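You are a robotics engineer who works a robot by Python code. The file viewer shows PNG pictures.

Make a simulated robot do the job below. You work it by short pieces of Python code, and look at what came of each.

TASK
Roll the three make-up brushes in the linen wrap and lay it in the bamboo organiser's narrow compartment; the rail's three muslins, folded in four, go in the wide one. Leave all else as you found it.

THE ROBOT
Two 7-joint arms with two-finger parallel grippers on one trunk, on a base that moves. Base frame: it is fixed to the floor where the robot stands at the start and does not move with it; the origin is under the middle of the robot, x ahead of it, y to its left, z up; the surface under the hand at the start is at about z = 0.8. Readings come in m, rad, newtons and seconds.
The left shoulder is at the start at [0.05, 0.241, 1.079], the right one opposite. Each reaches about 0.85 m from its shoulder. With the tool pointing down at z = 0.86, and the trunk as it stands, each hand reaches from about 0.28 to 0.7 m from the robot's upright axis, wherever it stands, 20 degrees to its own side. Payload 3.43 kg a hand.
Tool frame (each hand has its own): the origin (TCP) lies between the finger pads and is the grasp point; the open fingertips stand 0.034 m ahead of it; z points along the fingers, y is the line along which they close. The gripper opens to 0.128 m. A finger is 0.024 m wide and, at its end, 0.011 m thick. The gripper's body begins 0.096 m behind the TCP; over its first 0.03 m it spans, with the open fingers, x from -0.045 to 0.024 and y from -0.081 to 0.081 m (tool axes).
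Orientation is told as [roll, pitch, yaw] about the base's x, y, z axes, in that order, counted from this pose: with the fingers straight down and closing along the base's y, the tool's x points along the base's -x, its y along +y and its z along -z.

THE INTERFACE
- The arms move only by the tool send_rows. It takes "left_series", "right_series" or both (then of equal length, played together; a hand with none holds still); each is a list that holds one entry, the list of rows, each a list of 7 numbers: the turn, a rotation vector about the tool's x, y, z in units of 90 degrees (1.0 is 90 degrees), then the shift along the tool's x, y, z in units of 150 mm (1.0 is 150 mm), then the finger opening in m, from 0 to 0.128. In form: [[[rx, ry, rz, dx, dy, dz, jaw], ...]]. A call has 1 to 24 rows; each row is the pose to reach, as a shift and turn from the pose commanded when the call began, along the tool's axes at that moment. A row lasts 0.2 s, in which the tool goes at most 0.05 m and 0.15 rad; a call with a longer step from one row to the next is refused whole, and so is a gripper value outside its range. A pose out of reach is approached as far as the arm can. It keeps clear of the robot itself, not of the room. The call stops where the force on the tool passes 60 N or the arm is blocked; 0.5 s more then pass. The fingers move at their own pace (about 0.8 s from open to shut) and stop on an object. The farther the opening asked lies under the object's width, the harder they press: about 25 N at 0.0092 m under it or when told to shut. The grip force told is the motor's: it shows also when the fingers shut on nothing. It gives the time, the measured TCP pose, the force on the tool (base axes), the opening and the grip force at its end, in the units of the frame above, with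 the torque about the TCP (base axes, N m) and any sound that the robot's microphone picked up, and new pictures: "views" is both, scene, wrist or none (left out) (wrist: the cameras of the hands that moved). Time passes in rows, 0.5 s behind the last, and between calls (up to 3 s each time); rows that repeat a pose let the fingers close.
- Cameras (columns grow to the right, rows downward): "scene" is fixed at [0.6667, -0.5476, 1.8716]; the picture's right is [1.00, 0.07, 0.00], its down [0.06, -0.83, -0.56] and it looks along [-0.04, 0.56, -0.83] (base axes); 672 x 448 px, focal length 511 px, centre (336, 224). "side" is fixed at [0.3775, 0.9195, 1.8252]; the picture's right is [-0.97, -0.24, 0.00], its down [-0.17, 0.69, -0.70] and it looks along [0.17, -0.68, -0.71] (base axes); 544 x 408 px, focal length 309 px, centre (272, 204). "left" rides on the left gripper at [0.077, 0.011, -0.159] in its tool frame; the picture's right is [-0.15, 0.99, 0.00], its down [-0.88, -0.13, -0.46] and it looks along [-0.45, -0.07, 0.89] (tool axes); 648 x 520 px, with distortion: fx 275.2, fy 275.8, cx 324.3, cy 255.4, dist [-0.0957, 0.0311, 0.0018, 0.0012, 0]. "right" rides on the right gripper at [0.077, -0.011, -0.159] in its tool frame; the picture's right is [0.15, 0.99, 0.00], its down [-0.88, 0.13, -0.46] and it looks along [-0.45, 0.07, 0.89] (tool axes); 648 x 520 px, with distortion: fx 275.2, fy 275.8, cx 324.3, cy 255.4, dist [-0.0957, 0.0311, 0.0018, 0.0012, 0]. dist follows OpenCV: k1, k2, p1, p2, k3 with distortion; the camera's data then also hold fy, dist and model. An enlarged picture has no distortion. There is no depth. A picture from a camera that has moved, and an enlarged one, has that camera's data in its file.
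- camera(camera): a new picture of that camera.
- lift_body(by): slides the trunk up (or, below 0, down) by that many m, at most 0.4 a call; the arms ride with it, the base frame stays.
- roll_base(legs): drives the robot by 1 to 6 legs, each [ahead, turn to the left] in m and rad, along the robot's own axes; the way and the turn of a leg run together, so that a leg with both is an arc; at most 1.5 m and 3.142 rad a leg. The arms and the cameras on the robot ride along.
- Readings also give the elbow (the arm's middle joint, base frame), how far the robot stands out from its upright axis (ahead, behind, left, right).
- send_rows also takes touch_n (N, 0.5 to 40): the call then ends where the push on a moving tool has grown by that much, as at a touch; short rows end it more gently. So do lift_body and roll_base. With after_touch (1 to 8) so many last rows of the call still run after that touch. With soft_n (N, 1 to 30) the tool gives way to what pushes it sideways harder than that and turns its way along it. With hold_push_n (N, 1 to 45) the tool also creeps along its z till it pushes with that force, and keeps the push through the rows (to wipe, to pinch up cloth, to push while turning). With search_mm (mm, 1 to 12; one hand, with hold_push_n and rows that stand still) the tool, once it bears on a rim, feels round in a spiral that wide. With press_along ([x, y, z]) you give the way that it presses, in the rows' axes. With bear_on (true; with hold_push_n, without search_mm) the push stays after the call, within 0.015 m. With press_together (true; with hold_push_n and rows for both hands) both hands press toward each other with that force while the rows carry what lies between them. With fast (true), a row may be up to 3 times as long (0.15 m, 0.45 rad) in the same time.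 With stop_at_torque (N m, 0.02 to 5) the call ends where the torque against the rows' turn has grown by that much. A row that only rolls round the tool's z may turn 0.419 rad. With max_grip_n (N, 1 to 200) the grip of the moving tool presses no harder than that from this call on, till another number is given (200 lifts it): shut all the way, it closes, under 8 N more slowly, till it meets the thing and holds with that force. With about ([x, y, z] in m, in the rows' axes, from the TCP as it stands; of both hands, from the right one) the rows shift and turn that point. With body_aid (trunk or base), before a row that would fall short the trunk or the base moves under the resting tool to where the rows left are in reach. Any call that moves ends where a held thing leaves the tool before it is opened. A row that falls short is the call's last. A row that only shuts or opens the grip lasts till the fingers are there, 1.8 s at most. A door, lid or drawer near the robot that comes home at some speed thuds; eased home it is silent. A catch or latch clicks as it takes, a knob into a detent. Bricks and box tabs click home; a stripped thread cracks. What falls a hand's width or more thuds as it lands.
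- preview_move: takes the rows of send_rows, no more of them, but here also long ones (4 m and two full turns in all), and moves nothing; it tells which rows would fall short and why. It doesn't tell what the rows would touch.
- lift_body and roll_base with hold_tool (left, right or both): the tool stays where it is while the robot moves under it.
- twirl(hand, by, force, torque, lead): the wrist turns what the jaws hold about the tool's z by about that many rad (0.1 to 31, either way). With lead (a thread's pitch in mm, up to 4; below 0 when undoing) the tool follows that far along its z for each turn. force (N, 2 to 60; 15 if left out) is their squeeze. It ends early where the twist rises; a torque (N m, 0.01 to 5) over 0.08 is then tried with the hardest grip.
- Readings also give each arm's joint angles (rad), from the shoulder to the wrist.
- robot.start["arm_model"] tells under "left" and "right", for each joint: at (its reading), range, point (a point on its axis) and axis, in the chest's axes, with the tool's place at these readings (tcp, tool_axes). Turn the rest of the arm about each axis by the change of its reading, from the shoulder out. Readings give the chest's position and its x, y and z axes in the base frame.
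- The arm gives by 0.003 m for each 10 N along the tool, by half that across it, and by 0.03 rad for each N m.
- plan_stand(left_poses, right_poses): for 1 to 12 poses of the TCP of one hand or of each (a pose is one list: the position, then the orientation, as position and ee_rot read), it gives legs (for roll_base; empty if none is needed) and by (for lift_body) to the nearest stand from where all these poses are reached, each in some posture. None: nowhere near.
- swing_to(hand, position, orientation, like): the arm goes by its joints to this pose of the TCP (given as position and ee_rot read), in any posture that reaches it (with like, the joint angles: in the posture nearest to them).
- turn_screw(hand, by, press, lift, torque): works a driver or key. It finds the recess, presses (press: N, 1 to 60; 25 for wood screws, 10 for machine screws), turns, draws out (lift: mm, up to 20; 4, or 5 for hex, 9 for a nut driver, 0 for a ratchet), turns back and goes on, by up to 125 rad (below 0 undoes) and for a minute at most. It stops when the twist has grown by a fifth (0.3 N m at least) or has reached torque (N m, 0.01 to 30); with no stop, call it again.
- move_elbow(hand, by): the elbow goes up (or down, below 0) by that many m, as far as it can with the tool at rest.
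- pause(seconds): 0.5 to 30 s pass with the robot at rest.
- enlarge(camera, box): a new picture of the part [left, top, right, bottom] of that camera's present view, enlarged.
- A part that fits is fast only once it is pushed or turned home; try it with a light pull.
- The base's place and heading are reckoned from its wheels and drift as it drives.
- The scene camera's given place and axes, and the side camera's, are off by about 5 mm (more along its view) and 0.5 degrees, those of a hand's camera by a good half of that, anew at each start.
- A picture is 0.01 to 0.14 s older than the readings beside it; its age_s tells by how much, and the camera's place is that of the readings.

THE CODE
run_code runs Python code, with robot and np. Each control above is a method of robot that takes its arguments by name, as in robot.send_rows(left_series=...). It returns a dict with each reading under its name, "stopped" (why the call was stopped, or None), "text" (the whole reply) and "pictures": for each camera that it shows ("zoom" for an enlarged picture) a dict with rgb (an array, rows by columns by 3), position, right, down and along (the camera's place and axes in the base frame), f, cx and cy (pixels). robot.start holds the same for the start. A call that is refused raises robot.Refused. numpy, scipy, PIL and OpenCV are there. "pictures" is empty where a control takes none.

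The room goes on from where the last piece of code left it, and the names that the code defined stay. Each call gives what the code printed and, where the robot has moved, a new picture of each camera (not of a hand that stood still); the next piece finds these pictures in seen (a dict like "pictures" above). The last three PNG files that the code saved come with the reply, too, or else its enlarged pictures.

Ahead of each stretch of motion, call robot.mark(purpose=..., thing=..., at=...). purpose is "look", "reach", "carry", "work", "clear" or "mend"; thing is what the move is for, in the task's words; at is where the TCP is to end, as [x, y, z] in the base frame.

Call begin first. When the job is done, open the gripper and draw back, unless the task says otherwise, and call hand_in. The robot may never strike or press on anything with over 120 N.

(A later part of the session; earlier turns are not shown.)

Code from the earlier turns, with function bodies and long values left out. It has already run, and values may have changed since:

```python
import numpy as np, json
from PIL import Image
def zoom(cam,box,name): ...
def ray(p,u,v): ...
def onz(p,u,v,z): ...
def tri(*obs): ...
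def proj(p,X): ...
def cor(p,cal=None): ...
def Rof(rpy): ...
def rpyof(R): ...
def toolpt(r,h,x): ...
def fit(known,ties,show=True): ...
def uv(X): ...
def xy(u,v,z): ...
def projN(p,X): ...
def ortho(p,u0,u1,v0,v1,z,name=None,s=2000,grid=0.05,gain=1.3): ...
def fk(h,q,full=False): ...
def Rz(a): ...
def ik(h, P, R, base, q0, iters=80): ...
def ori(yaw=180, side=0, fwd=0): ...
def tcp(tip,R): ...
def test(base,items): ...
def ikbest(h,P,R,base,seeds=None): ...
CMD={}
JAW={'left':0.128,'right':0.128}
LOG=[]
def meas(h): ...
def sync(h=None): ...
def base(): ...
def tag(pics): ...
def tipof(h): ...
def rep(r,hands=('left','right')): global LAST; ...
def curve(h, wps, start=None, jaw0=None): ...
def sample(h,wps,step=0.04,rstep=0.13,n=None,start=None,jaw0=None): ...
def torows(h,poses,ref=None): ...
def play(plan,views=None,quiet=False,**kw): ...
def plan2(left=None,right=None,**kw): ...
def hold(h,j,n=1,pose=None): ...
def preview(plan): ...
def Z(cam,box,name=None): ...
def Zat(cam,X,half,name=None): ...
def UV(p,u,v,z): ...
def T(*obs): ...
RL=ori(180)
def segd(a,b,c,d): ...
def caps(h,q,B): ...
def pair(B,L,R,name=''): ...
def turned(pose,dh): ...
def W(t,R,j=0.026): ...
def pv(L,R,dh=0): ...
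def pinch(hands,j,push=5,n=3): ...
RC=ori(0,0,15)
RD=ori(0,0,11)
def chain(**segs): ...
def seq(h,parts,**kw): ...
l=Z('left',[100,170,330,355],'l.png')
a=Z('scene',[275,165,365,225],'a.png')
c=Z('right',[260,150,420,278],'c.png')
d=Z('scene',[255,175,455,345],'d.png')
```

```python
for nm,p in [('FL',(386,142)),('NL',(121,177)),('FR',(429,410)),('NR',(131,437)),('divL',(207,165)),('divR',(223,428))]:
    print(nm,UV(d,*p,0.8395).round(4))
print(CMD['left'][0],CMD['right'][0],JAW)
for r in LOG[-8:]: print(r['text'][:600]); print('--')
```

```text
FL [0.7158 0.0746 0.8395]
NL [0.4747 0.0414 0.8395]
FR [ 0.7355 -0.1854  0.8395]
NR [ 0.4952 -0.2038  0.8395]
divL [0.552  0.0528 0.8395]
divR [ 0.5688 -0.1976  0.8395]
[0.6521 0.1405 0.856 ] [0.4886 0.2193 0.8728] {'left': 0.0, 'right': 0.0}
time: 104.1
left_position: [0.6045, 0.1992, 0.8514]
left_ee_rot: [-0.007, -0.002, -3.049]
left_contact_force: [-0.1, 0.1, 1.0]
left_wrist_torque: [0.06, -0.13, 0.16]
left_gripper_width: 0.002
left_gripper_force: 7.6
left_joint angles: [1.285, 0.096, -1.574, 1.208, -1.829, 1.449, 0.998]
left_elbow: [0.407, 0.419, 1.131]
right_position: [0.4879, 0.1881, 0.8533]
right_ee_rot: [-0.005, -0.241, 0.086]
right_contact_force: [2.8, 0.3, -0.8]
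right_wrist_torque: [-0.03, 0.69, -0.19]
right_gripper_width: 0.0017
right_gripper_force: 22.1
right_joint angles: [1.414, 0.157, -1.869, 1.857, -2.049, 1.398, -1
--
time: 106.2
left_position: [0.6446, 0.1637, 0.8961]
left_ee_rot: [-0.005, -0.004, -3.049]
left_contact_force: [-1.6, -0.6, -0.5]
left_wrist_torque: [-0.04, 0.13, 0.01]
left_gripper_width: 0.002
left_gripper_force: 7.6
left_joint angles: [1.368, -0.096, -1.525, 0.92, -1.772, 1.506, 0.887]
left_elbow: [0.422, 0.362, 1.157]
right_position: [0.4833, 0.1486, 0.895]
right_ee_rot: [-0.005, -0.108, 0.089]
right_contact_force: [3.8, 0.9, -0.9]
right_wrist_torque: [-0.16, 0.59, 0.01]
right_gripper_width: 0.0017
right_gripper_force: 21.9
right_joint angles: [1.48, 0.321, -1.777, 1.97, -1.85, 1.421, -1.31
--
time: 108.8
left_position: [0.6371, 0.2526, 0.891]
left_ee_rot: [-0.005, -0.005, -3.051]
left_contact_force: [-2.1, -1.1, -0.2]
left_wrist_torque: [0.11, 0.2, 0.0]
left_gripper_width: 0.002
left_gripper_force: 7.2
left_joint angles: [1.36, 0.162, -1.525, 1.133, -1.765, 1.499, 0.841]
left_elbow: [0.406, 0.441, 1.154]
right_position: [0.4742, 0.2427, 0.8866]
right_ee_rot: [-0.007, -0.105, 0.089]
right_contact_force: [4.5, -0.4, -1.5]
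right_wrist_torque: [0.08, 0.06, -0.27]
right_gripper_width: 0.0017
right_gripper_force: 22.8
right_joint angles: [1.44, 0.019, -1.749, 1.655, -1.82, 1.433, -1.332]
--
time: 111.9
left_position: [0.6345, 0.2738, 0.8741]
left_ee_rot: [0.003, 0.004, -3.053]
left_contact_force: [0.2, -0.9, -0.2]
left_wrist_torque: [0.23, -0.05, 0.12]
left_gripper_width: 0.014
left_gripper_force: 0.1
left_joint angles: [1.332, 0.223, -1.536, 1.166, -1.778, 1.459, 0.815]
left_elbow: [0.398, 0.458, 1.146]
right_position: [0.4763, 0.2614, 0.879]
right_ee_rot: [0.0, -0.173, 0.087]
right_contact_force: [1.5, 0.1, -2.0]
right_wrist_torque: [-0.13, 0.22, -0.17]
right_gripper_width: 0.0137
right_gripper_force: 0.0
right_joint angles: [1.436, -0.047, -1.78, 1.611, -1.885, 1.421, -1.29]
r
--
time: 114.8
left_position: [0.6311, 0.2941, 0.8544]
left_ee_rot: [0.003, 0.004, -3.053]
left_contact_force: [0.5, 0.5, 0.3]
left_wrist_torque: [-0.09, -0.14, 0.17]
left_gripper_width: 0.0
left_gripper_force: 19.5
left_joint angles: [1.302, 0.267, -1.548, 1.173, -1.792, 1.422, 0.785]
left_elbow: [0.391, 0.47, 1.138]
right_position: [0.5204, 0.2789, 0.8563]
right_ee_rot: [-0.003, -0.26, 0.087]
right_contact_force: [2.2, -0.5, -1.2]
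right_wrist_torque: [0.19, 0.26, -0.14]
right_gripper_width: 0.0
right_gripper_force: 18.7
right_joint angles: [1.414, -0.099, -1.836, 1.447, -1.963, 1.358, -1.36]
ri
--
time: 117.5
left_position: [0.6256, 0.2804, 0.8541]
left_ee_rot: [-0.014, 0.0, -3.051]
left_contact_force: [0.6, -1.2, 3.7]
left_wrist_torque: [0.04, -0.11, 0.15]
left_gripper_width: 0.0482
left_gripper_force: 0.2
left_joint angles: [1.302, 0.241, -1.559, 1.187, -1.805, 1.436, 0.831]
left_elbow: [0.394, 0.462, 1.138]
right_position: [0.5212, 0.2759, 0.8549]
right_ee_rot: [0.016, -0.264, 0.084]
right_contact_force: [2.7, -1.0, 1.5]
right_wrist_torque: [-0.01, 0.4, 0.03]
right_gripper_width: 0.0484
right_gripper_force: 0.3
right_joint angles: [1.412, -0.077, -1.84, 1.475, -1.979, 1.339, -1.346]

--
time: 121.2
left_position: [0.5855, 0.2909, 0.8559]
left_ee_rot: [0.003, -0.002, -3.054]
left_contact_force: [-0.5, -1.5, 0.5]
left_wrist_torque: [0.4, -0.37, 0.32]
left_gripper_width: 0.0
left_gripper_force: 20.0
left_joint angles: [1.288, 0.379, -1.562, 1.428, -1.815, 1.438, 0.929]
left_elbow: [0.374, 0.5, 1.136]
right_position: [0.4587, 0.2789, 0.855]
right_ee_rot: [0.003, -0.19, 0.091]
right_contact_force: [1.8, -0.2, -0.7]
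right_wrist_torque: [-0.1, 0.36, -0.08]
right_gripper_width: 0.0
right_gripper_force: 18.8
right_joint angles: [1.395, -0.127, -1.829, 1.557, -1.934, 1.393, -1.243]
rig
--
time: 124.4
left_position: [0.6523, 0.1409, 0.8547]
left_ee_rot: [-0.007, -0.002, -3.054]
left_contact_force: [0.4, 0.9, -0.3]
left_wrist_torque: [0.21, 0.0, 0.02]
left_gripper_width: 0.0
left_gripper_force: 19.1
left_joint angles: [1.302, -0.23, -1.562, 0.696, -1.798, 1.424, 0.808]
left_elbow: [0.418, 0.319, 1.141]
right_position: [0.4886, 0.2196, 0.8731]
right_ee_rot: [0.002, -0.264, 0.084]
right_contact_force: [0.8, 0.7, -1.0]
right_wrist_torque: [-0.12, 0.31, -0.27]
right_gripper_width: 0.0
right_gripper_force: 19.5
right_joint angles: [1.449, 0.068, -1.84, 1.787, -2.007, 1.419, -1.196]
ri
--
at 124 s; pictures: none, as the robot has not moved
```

```python
robot.mark(purpose='reach',thing='linen wrap',at=list(map(float,tcp(xy(0.62,0.164,0.8165),RL))))
pl=plan2(left=[((0.657,0.100,0.832),RL,0.0),((0.630,0.150,0.836),RL,0.0),((0.620,0.164,0.826),RL,0.0),((0.620,0.164,0.8175),RL,0.0)],
         right=[((0.520,0.166,0.832),RC,0.0),((0.522,0.164,0.8215),RC,0.0)],step=0.018)
print(len(pl['left']))
r=play(pl)
print(tipof('left'),tipof('right'))
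a=Z('scene',[245,150,385,243],'a.png');l=Z('left',[200,170,430,355],'l.png');c=Z('right',[210,130,450,322],'c.png')
```

```text
8
t 126.3 stopped None
  left tip [0.6198 0.1642 0.8173] rot [  -0.4   -0.1 -175. ] F [0.4, -0.5, 1.2] w 0.0 g 19.8 q [ 1.29  0.15 -1.58  1.25 -1.82  1.44  0.98]
  right tip [0.5223 0.1642 0.8221] rot [  0.1 -15.1   4.8] F [1.9, 0.9, 1.8] w 0.0 g 19.5 q [ 1.42  0.1  -1.87  1.78 -2.04  1.38 -1.21]
   ["left joints allow a turn about the tool's z of: [4.014, -2.094]", "right joints allow a turn about the tool's z of: [4.887, -1.92]"]
[0.6198 0.1642 0.8173] [0.5223 0.1642 0.8221]
at 127 s; pictures: scene, right, left, side, a.png, l.png, c.png
```

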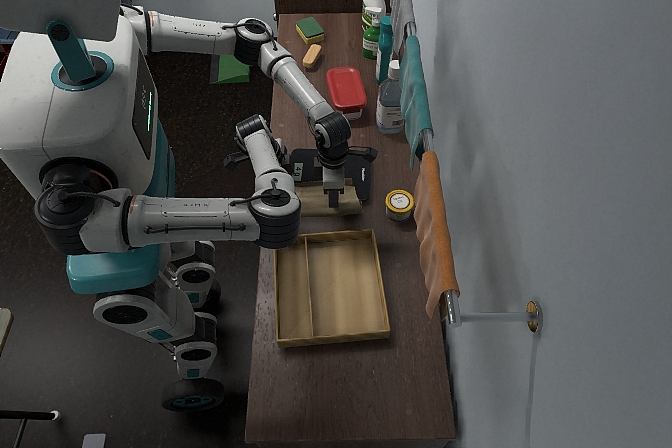

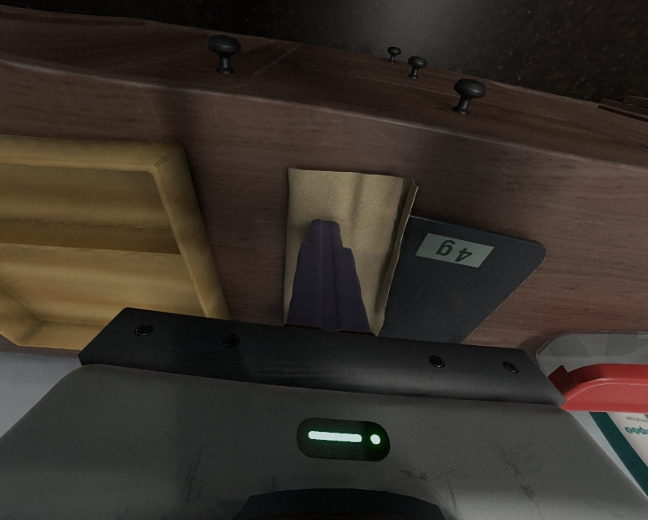

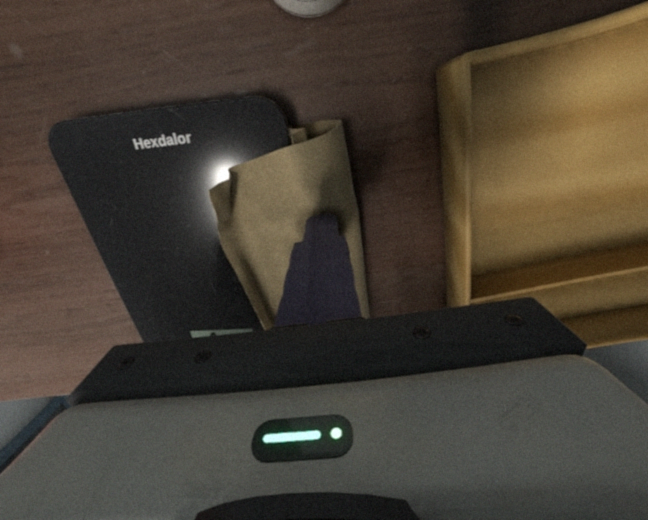

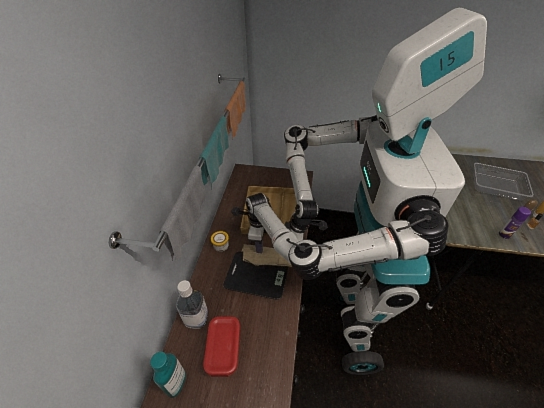

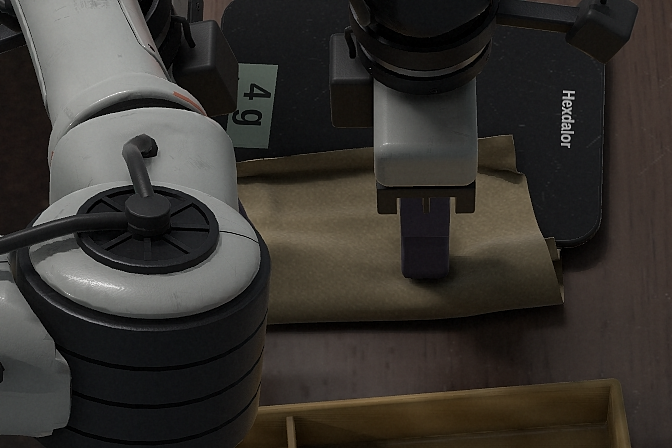

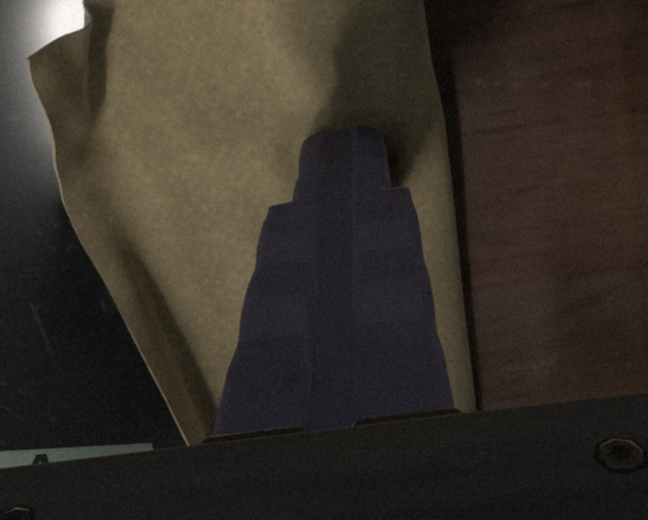

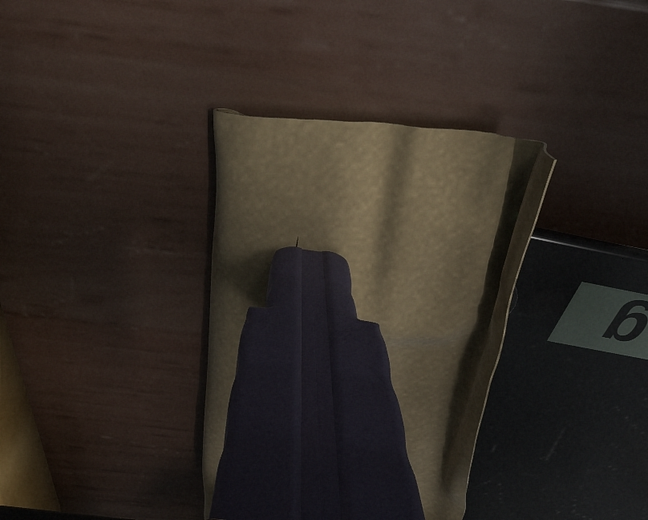

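```python
robot.mark(purpose='work',thing='roll the brushes in the linen wrap',at=list(map(float,tcp(xy(0.62,0.12,0.816),RL))))
pl=plan2(left=[((0.620,0.158,0.8162),RL,0.0),((0.620,0.140,0.8158),RL,0.0),((0.620,0.120,0.8155),RL,0.0)],
         right=[((0.522,0.158,0.8208),RC,0.0),((0.522,0.140,0.8205),RC,0.0),((0.522,0.120,0.8202),RC,0.0)],step=0.0065)
print(len(pl['left']))
r=play(pl)
a=Z('scene',[245,150,385,243],'a.png');l=Z('left',[200,90,430,275],'l.png');c=Z('right',[210,130,450,322],'c.png')
```

```text
8
t 128.4 stopped None
  left tip [0.6199 0.1202 0.8144] rot [  -0.4   -0.2 -175. ] F [0.5, 0.0, -0.4] w 0.0 g 19.4 q [ 1.28  0.02 -1.59  1.14 -1.83  1.44  1.  ]
  right tip [0.5218 0.12   0.8206] rot [  0.1 -15.1   4.8] F [2.6, -0.2, -1.3] w 0.0 g 19.9 q [ 1.44  0.23 -1.91  1.92 -2.08  1.36 -1.19]
   ["left joints allow a turn about the tool's z of: [4.014, -2.094]", "right joints allow a turn about the tool's z of: [4.887, -1.92]"]
at 129 s; pictures: scene, right, left, side, a.png, l.png, c.png
```

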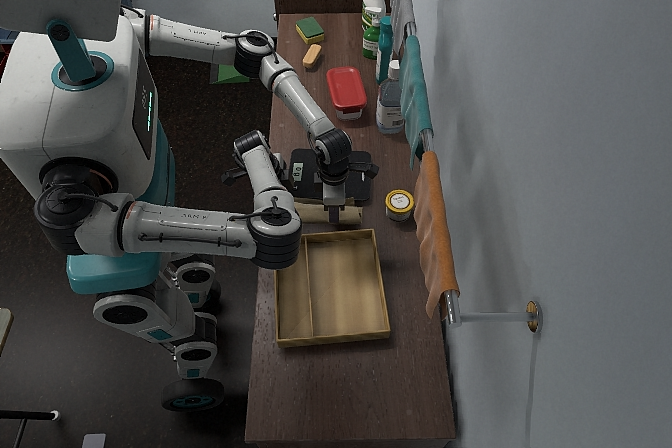

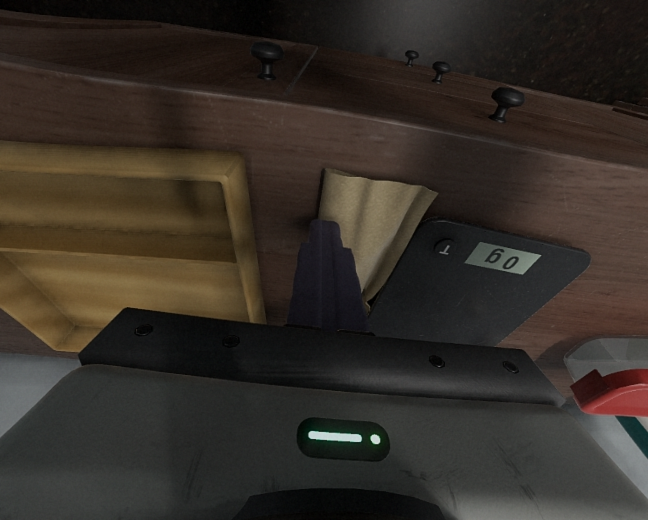

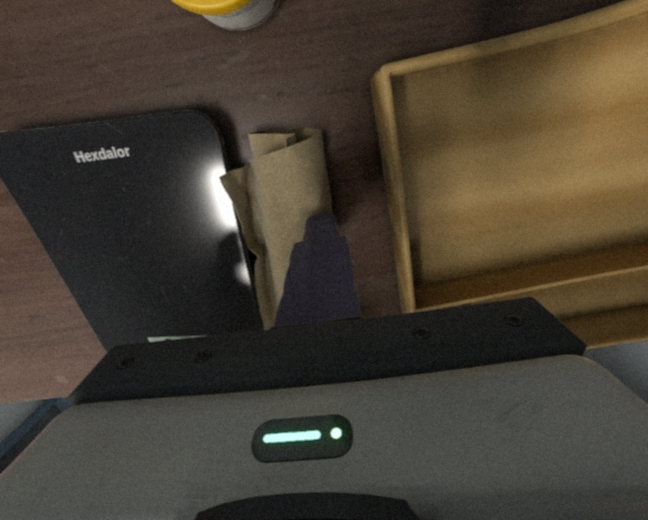

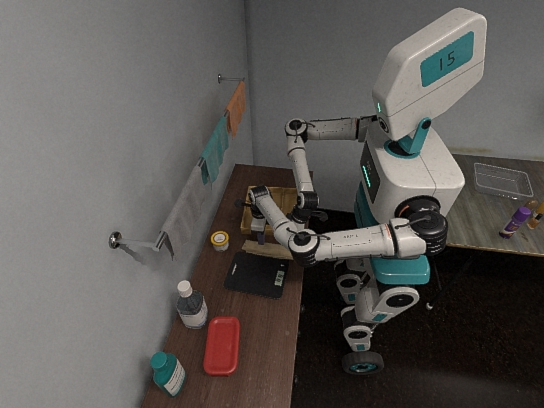

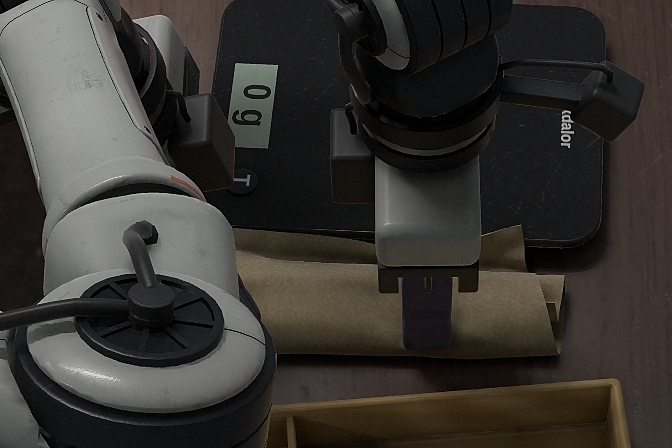

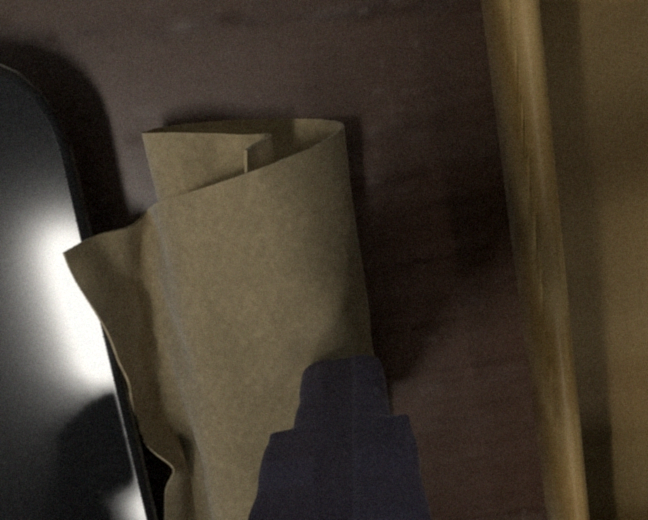

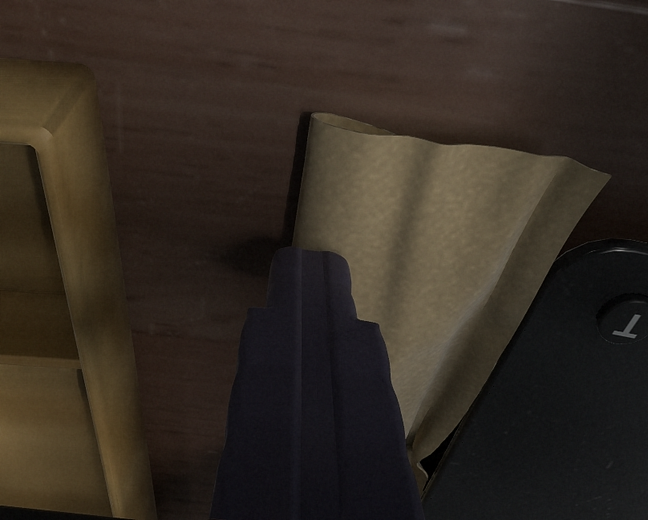

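```python
print('left cam')
for nm,p,z in [('front far',(345,124),0.808),('front mid',(372,355),0.808),('rear far',(143,132),0.806),('rear top',(157,205),0.813),('rear top2',(205,490),0.813),('hem',(270,135),0.812),('tail corner',(64,253),0.82),('tail mid',(170,468),0.812),('plate',(90,235),0.818)]:
    print(nm,UV(l,*p,z).round(4))
print('right cam')
for nm,p,z in [('front near',(312,115),0.808),('front',(294,245),0.808),('tail near',(610,175),0.81),('ridge',(555,165),0.816),('ridge2',(410,420),0.816),('tail',(425,462),0.815),('plate',(545,275),0.818)]:
    print(nm,UV(c,*p,z).round(4))
print('scene')
for nm,p,z in [('front',(280,353),0.806),('front',(560,355),0.806),('rear',(240,256),0.816),('rear',(375,264),0.816),('rear',(565,276),0.812),('tail',(236,228),0.818),('tail',(370,240),0.818),('tail',(522,226),0.82)]:
    print(nm,UV(a,*p,z).round(4))
e=Z('left',[230,115,330,195],'e.png');f=Z('right',[310,155,450,267],'f.png');g=Z('side',[235,225,305,278],'g.png')
```

```text
left cam
front far [0.6877 0.1103 0.808 ]
front mid [0.6293 0.1118 0.808 ]
rear far [0.6932 0.1595 0.806 ]
rear top [0.6769 0.1587 0.813 ]
rear top2 [0.597  0.1661 0.813 ]
hem [0.6881 0.1282 0.812 ]
tail corner [0.6701 0.1822 0.82  ]
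tail mid [0.6052 0.1749 0.812 ]
plate [0.673  0.1754 0.818 ]
right cam
front near [0.4753 0.115  0.808 ]
front [0.5164 0.1153 0.808 ]
tail near [0.4792 0.1969 0.81  ]
ridge [0.4757 0.1788 0.816 ]
ridge2 [0.5779 0.1646 0.816 ]
tail [0.601  0.1758 0.815 ]
plate [0.5086 0.1878 0.818 ]
scene
front [0.5424 0.1165 0.806 ]
front [0.689  0.1124 0.806 ]
rear [0.5206 0.1725 0.816 ]
rear [0.5926 0.1658 0.816 ]
rear [0.6935 0.1589 0.812 ]
tail [0.5182 0.1897 0.818 ]
tail [0.59   0.1803 0.818 ]
tail [0.6714 0.1865 0.82  ]
at 129 s; pictures: e.png, f.png, g.png
```

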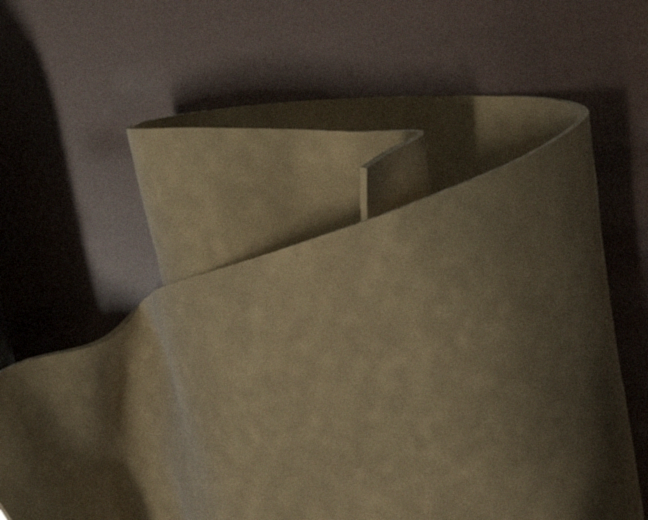

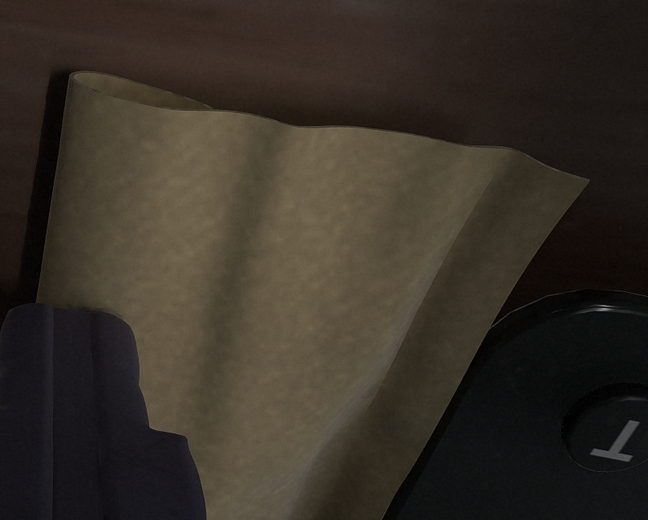

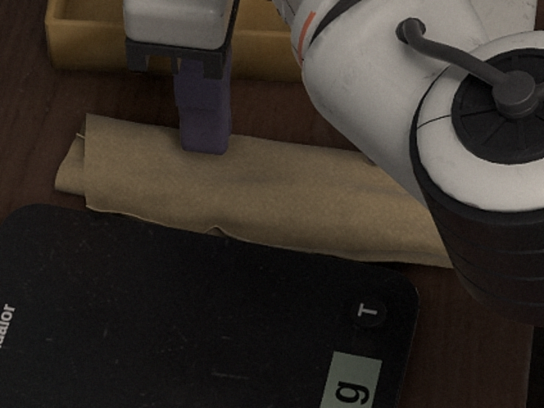

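```python
robot.mark(purpose='work',thing='roll the brushes in the linen wrap',at=list(map(float,tcp(xy(0.62,0.12,0.816),RL))))
def stroke(u,R,dz,v0):
    return [([((u,0.121,0.824+dz),R,0.0),((u,0.136,0.830+dz),R,0.0),((u,v0,0.825+dz),R,0.0),((u,v0,0.8170+dz),R,0.0)],6),
            ([((u,v0-0.006,0.8162+dz),R,0.0),((u,v0-0.031,0.8158+dz),R,0.0)],6)]
pl={'left':seq('left',stroke(0.622,RL,0,0.151)),'right':seq('right',stroke(0.522,RC,0.0045,0.153))}
r=play(pl)
a=Z('scene',[245,150,385,243],'a.png');l=Z('left',[200,90,430,275],'l.png');c=Z('right',[210,130,450,322],'c.png')
```

```text
t 131.5 stopped None
  left tip [0.6219 0.1204 0.8152] rot [  -0.4   -0.2 -175. ] F [0.8, -0.1, 0.8] w 0.0 g 19.6 q [ 1.28  0.02 -1.58  1.13 -1.82  1.44  0.99]
  right tip [0.5217 0.1223 0.8205] rot [  0.1 -15.1   4.8] F [2.9, -0.3, -0.9] w 0.0 g 19.8 q [ 1.44  0.22 -1.91  1.91 -2.08  1.36 -1.19]
   ["left joints allow a turn about the tool's z of: [4.014, -2.094]", "right joints allow a turn about the tool's z of: [4.887, -1.92]"]
at 132 s; pictures: scene, side, a.png, l.png, c.png
```

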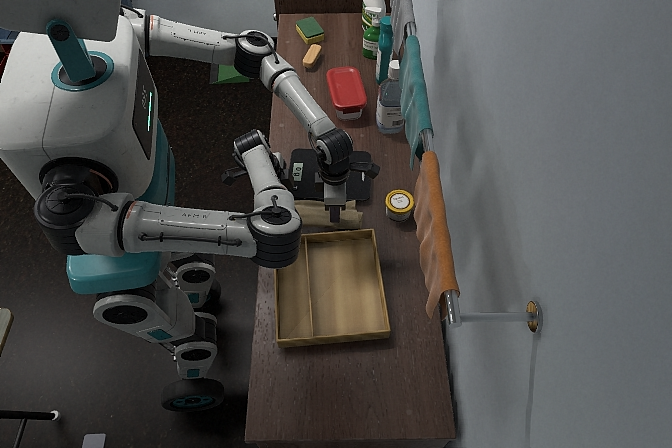

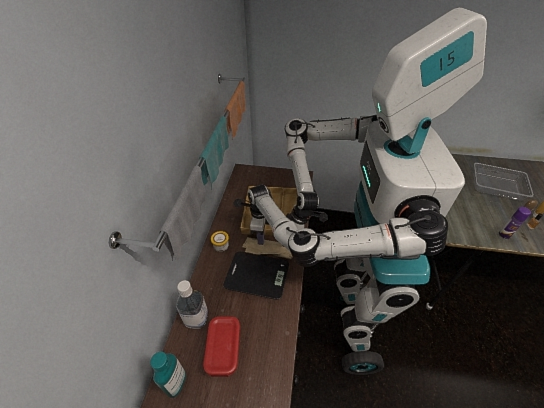

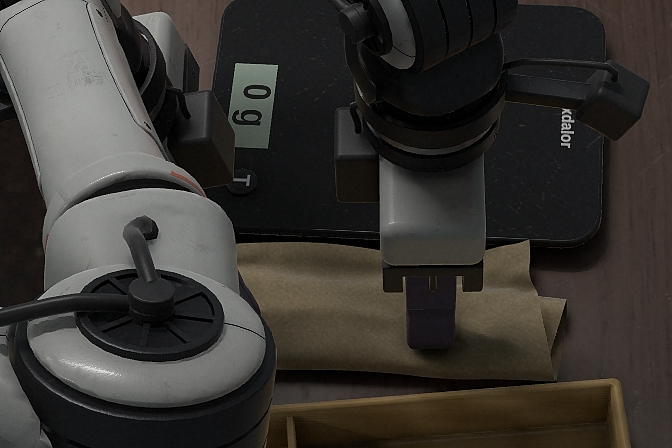

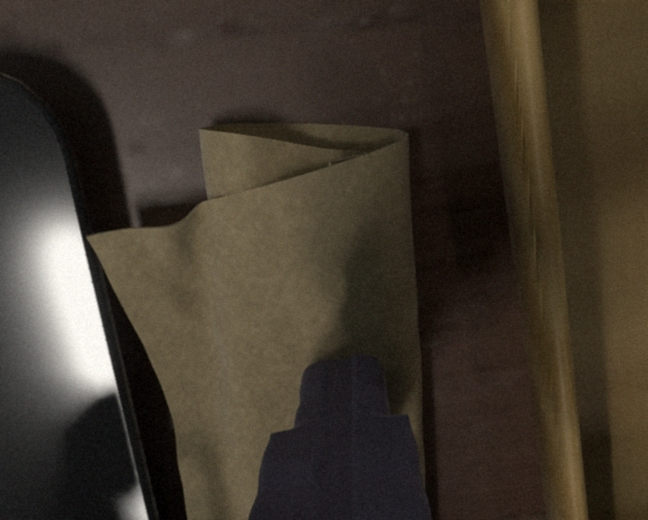

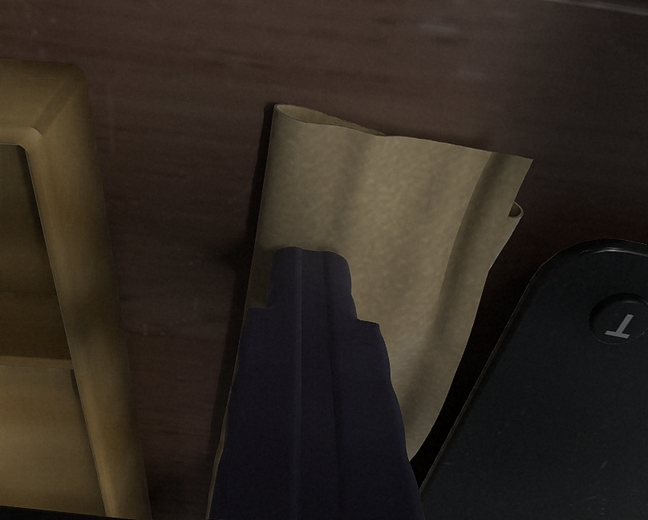

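```python
print('left cam')
for nm,p,z in [('front far',(409,132),0.808),('front mid',(424,480),0.808),('rear far',(200,130),0.806),('rear top',(205,203),0.813),('rear top2',(228,480),0.813),('tail corner',(88,237),0.812),('tail mid',(185,500),0.808),('plate',(150,500),0.818)]:
    print(nm,UV(l,*p,z).round(4))
print('right cam')
for nm,p,z in [('front near',(275,105),0.808),('front',(222,440),0.808),('tail near',(532,160),0.81),('bump',(521,210),0.81),('ridge',(490,155),0.816),('ridge2',(410,390),0.816),('tail',(412,458),0.81),('plate',(425,480),0.818)]:
    print(nm,UV(c,*p,z).round(4))
print('scene')
for nm,p,z in [('front',(280,370),0.806),('front',(440,378),0.806),('front',(555,380),0.806),('rear',(245,280),0.816),('rear',(375,285),0.816),('rear',(565,299),0.808),('tail',(240,243),0.81),('tail',(370,246),0.81),('tail',(529,241),0.812)]:
    print(nm,UV(a,*p,z).round(4))
e=Z('left',[255,115,355,195],'e.png');f=Z('right',[300,155,430,259],'f.png');g=Z('side',[235,225,305,278],'g.png')
```

```text
left cam
front far [0.6857 0.0952 0.808 ]
front mid [0.5899 0.1016 0.808 ]
rear far [0.6937 0.1456 0.806 ]
rear top [0.6776 0.147  0.813 ]
rear top2 [0.6011 0.1588 0.813 ]
tail corner [0.674  0.1784 0.812 ]
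tail mid [0.5937 0.1748 0.808 ]
plate [0.6004 0.1814 0.818 ]
right cam
front near [0.4736 0.1075 0.808 ]
front [0.6091 0.1014 0.808 ]
tail near [0.4777 0.177  0.81  ]
bump [0.4929 0.1792 0.81  ]
ridge [0.4751 0.1637 0.816 ]
ridge2 [0.5627 0.1634 0.816 ]
tail [0.605  0.1746 0.81  ]
plate [0.6074 0.1795 0.818 ]
scene
front [0.5426 0.1058 0.806 ]
front [0.626  0.0992 0.806 ]
front [0.6857 0.0968 0.806 ]
rear [0.5237 0.1567 0.816 ]
rear [0.5926 0.1521 0.816 ]
rear [0.6931 0.1468 0.808 ]
tail [0.5199 0.1856 0.81  ]
tail [0.5898 0.1822 0.81  ]
tail [0.6753 0.1824 0.812 ]
at 132 s; pictures: e.png, f.png, g.png
```

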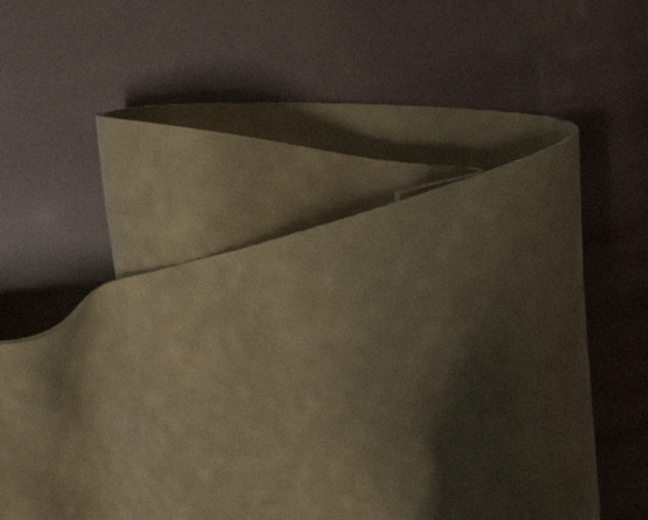

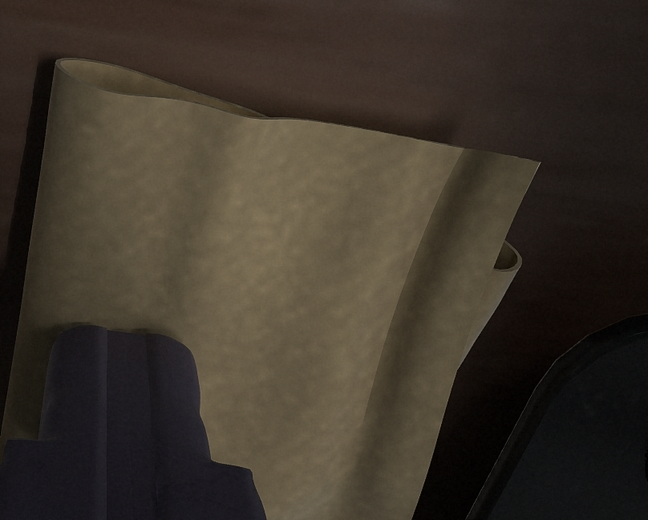

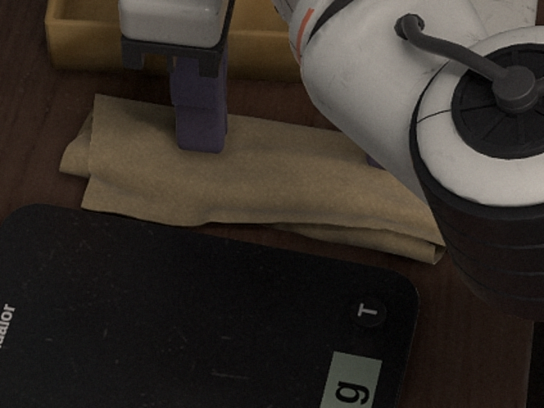

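```python
def bright(p,name,g=0.6):
    x=p['rgb'].astype(float)/255;x=(x/np.percentile(x,99.5)).clip(0,1)**g
    Image.fromarray((x*255).astype(np.uint8)).save(name)
f=Z('right',[300,155,420,251],None);bright(f,'f.png')
g=Z('side',[240,228,300,273],None);bright(g,'g.png')
e=Z('scene',[290,190,374,246],None);bright(e,'e.png')
```

```text
at 132 s; pictures: f.png, g.png, e.png
```

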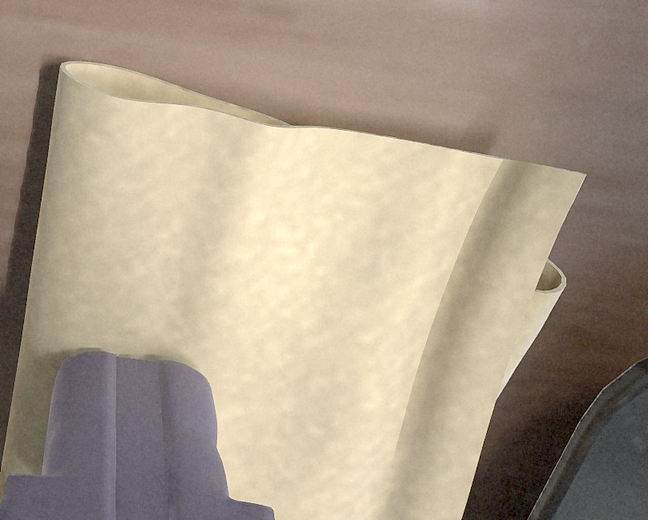

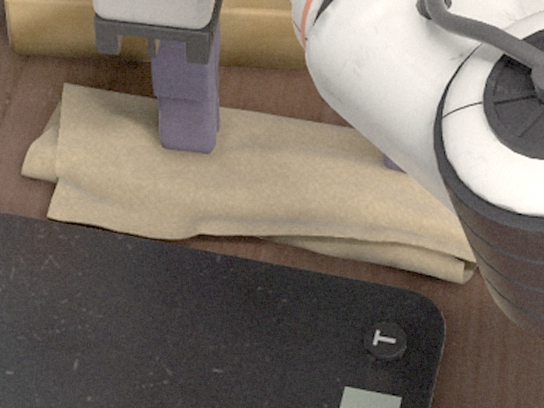

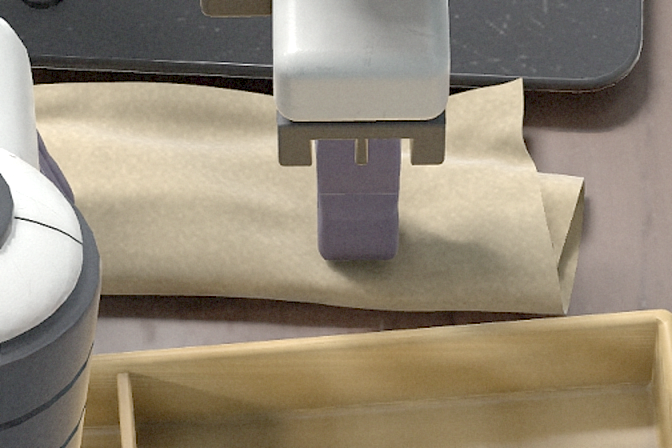

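```python
l=Z('left',[200,90,430,275],None)
print('inner fold near',T((f,562,285),(g,466,280)))
print('tail far corner',T((e,522,79),(g,49,217),(l,88,237)))
print('inner fold far',T((e,584,178),(g,24,176),(l,200,130)))
print('front far',T((e,564,312),(g,63,85),(l,409,132)))
for z in (0.805,0.81,0.815,0.82):
    print(z,'tail edge side',[UV(g,x,y,z)[:2].round(3).tolist() for x,y in [(165,238),(215,234),(300,237),(380,242),(440,253)]],'fold',[UV(g,x,y,z)[:2].round(3).tolist() for x,y in [(262,239),(350,259),(462,281)]])
    print('   scene tail',[UV(e,x,y,z)[:2].round(3).tolist() for x,y in [(40,85),(150,83),(270,95)]],' right',[UV(f,x,y,z)[:2].round(3).tolist() for x,y in [(585,175),(497,400),(465,515)]])
```

```text
inner fold near (array([0.4917, 0.1795, 0.8116]), [0.0015, 0.0015])
tail far corner (array([0.6748, 0.1778, 0.8171]), [0.0011, 0.0004, 0.0013])
inner fold far (array([0.6938, 0.1477, 0.8037]), [0.0013, 0.0007, 0.0017])
front far (array([0.6859, 0.0961, 0.8063]), [0.0007, 0.001, 0.001])
0.805 tail edge side [[0.624, 0.173], [0.603, 0.168], [0.566, 0.164], [0.53, 0.161], [0.503, 0.163]] fold [[0.582, 0.168], [0.542, 0.172], [0.492, 0.177]]
   scene tail [[0.519, 0.189], [0.555, 0.189], [0.594, 0.183]]  right [[0.48, 0.179], [0.518, 0.179], [0.541, 0.181]]
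0.81 tail edge side [[0.624, 0.177], [0.602, 0.172], [0.565, 0.168], [0.53, 0.165], [0.503, 0.167]] fold [[0.581, 0.171], [0.542, 0.176], [0.492, 0.18]]
   scene tail [[0.52, 0.185], [0.555, 0.185], [0.594, 0.18]]  right [[0.478, 0.177], [0.515, 0.177], [0.537, 0.179]]
0.815 tail edge side [[0.623, 0.18], [0.601, 0.175], [0.564, 0.171], [0.53, 0.169], [0.503, 0.17]] fold [[0.581, 0.175], [0.541, 0.179], [0.492, 0.184]]
   scene tail [[0.52, 0.181], [0.556, 0.181], [0.594, 0.176]]  right [[0.475, 0.175], [0.511, 0.175], [0.533, 0.177]]
0.82 tail edge side [[0.622, 0.184], [0.601, 0.179], [0.564, 0.175], [0.529, 0.172], [0.503, 0.174]] fold [[0.58, 0.178], [0.541, 0.183], [0.492, 0.187]]
   scene tail [[0.521, 0.178], [0.556, 0.178], [0.594, 0.172]]  right [[0.473, 0.173], [0.508, 0.173], [0.529, 0.175]]
at 132 s; pictures: 285_zoom.png
```

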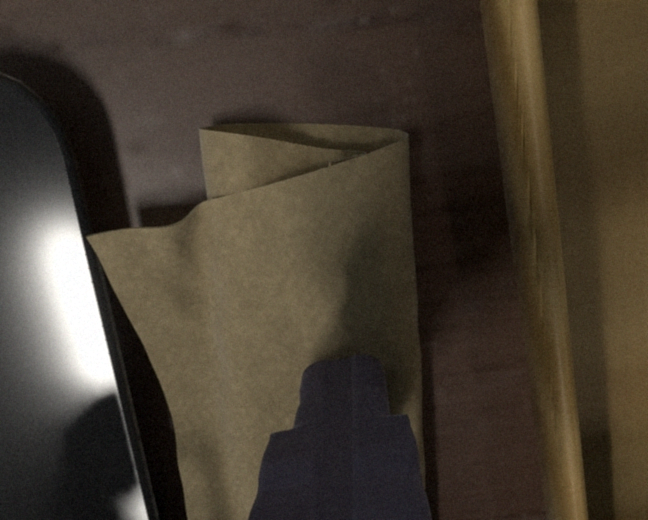

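```python
c=Z('right',[340,200,480,312],None);bright(c,'c.png')
s=Z('scene',[285,175,381,239],None)
print([UV(g,x,y,0.818)[:2].round(4).tolist() for x,y in [(0,215),(200,249),(300,268),(400,287),(428,297),(442,320),(444,345)]])
print([UV(e,x,y,0.818)[:2].round(4).tolist() for x,y in [(40,66),(150,69),(270,73),(520,77),(600,72)]])
print([UV(f,x,y,0.818)[:2].round(4).tolist() for x,y in [(530,515),(570,440),(600,395),(645,360)]])
```

```text
[[0.6962, 0.1812], [0.6062, 0.1859], [0.5617, 0.1893], [0.5178, 0.1926], [0.5053, 0.1959], [0.4981, 0.2066], [0.4958, 0.2189]]
[[0.5204, 0.1867], [0.5558, 0.1848], [0.5943, 0.1824], [0.6744, 0.1793], [0.7002, 0.1808]]
[[0.529, 0.1851], [0.5143, 0.1862], [0.506, 0.1877], [0.4993, 0.1917]]
at 132 s; pictures: c.png
```

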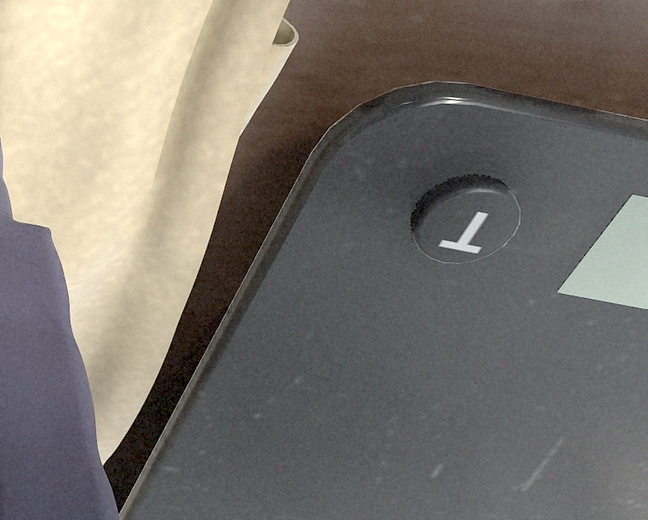

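```python
B=base()
pair(B,((0.622,0.12,0.816),RL),((0.522,0.122,0.8205),RC),'now')
for ul,fl,ur,fr in [(0.60,0,0.503,15),(0.60,0,0.503,11),(0.595,-6,0.503,11),(0.595,-8,0.503,8),(0.59,-10,0.503,11),(0.605,-5,0.503,8)]:
    pair(B,((ul,0.13,0.803),ori(180,0,fl)),((ur,0.14,0.804),ori(0,0,fr)),str((ul,fl,ur,fr)))
```

```text
now ['l e0.000 m0.42 q2 0.02 q4 1.14 q7 1.01', 'r e0.000 m0.60 q2 0.22 q4 1.91 q7 -1.19'] clear 0.007
(0.6, 0, 0.503, 15) ['l e0.000 m0.48 q2 0.08 q4 1.26 q7 1.09', 'r e0.000 m0.54 q2 0.14 q4 1.88 q7 -1.13'] clear 0.005
(0.6, 0, 0.503, 11) ['l e0.000 m0.48 q2 0.08 q4 1.26 q7 1.09', 'r e0.000 m0.57 q2 0.17 q4 1.84 q7 -1.22'] clear -0.007
(0.595, -6, 0.503, 11) ['l e0.000 m0.44 q2 0.03 q4 1.13 q7 0.98', 'r e0.000 m0.57 q2 0.17 q4 1.84 q7 -1.22'] clear 0.006
(0.595, -8, 0.503, 8) ['l e0.000 m0.41 q2 0.01 q4 1.07 q7 0.93', 'r e0.000 m0.58 q2 0.18 q4 1.81 q7 -1.29'] clear 0.003
(0.59, -10, 0.503, 11) ['l e0.000 m0.40 q2 -0.00 q4 1.04 q7 0.91', 'r e0.000 m0.57 q2 0.17 q4 1.84 q7 -1.22'] clear 0.013
(0.605, -5, 0.503, 8) ['l e0.000 m0.42 q2 0.02 q4 1.10 q7 0.96', 'r e0.000 m0.58 q2 0.18 q4 1.81 q7 -1.29'] clear 0.003
at 132 s; pictures: none, as the robot has not moved
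```

```python
RG=ori(180,0,-6)
robot.mark(purpose='reach',thing='linen wrap with brushes',at=list(map(float,tcp(xy(0.597,0.1308,0.805),RG))))
pl={'left':seq('left',[([((0.620,0.121,0.829),RL,0.0),((0.607,0.127,0.837),ori(180,0,-4),0.06),((0.597,0.1308,0.834),RG,0.0695)],5),([((0.597,0.1308,0.828),RG,0.0695)],2)]),
    'right':seq('right',[([((0.520,0.123,0.833),RC,0.0),((0.506,0.132,0.840),ori(0,0,13),0.065),((0.497,0.138,0.837),RD,0.074)],5),([((0.497,0.138,0.831),RD,0.074)],2)])}
r=play(pl)
l=Z('left',[190,90,460,306],None);bright(l,'l.png',0.8);c=Z('right',[200,130,470,346],None);bright(c,'c.png',0.8);g=Z('side',[235,225,305,278],None);bright(g,'g.png',0.8)
```

```text
t 133.2 stopped None
  left tip [0.5976 0.1309 0.8273] rot [  -0.4   -6.  -175. ] F [0.2, -1.1, 0.0] w 0.0695 g 0.1 q [ 1.29  0.04 -1.56  1.15 -1.74  1.52  0.98]
  right tip [0.4976 0.1382 0.8314] rot [ -0.3 -11.1   5.1] F [3.0, -0.6, -0.3] w 0.0744 g 0.1 q [ 1.44  0.18 -1.86  1.9  -1.98  1.39 -1.2 ]
   ["left joints allow a turn about the tool's z of: [3.84, -2.094]", "right joints allow a turn about the tool's z of: [4.712, -1.92]"]
at 133 s; pictures: scene, right, left, side, l.png, c.png, g.png
```

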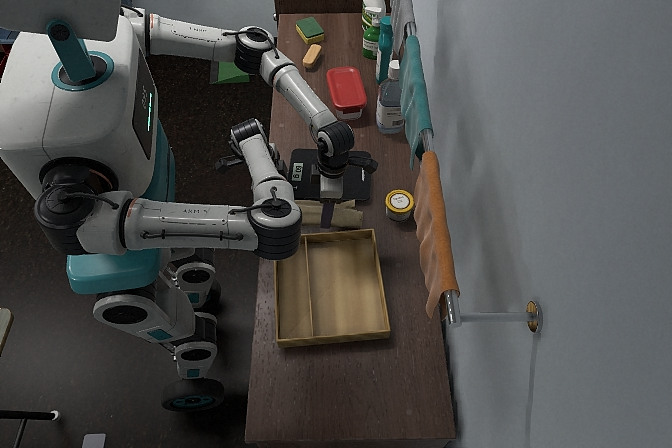

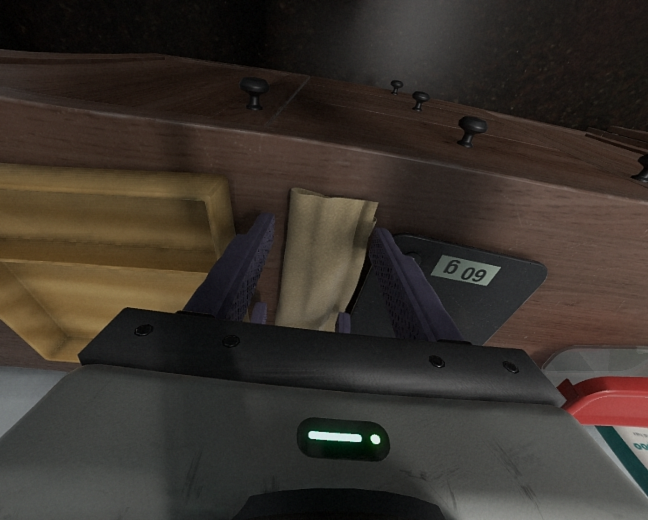

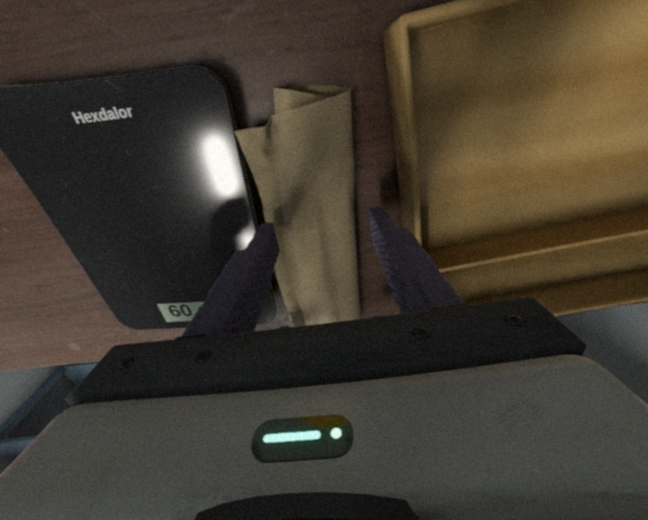

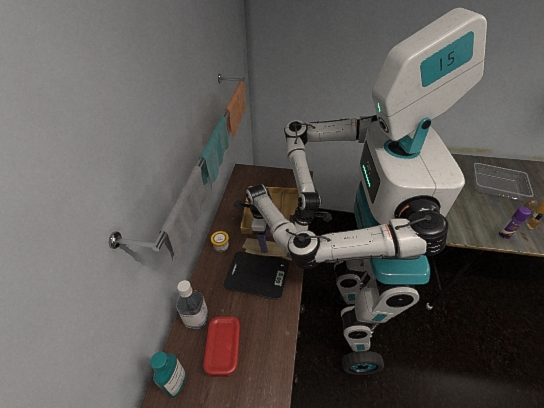

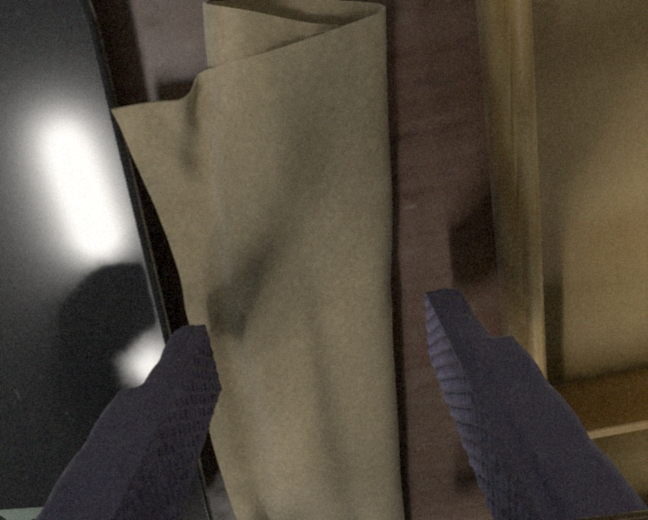

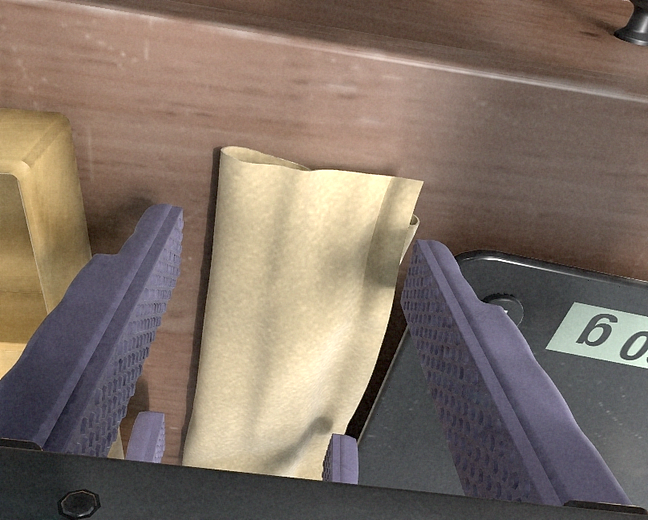

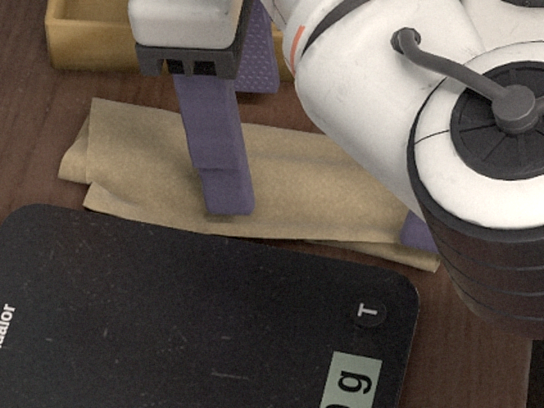

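```python
print('plate L',[UV(l,x,y,0.818)[:2].round(4).tolist() for x,y in [(114,115),(150,270),(160,315),(205,500)]])
print('finger L',[UV(l,x,y,0.826)[:2].round(4).tolist() for x,y in [(172,332),(185,325),(206,325),(426,293),(458,290)]])
print('plate R',[UV(c,x,y,0.818)[:2].round(4).tolist() for x,y in [(358,440),(400,345),(460,254)]])
print('finger R',[UV(c,x,y,0.829)[:2].round(4).tolist() for x,y in [(417,240),(447,245),(183,208),(150,207)]])
print('fold R',UV(c,420,220,0.8116).round(4),'front',UV(c,212,250,0.808).round(4),'front L',UV(l,392,290,0.808).round(4))
```

```text
plate L [[0.6718, 0.1768], [0.6265, 0.1804], [0.6109, 0.1818], [0.5293, 0.1874]]
finger L [[0.6079, 0.1769], [0.6097, 0.1721], [0.6087, 0.1655], [0.609, 0.0951], [0.6084, 0.0852]]
plate R [[0.5998, 0.1807], [0.5413, 0.1856], [0.4964, 0.196]]
finger R [[0.4867, 0.1766], [0.487, 0.1867], [0.4867, 0.1006], [0.488, 0.0902]]
fold R [0.4888 0.1805 0.8116] front [0.5153 0.1088 0.808 ] front L [0.6036 0.1044 0.808 ]
at 133 s; pictures: none, as the robot has not moved
```

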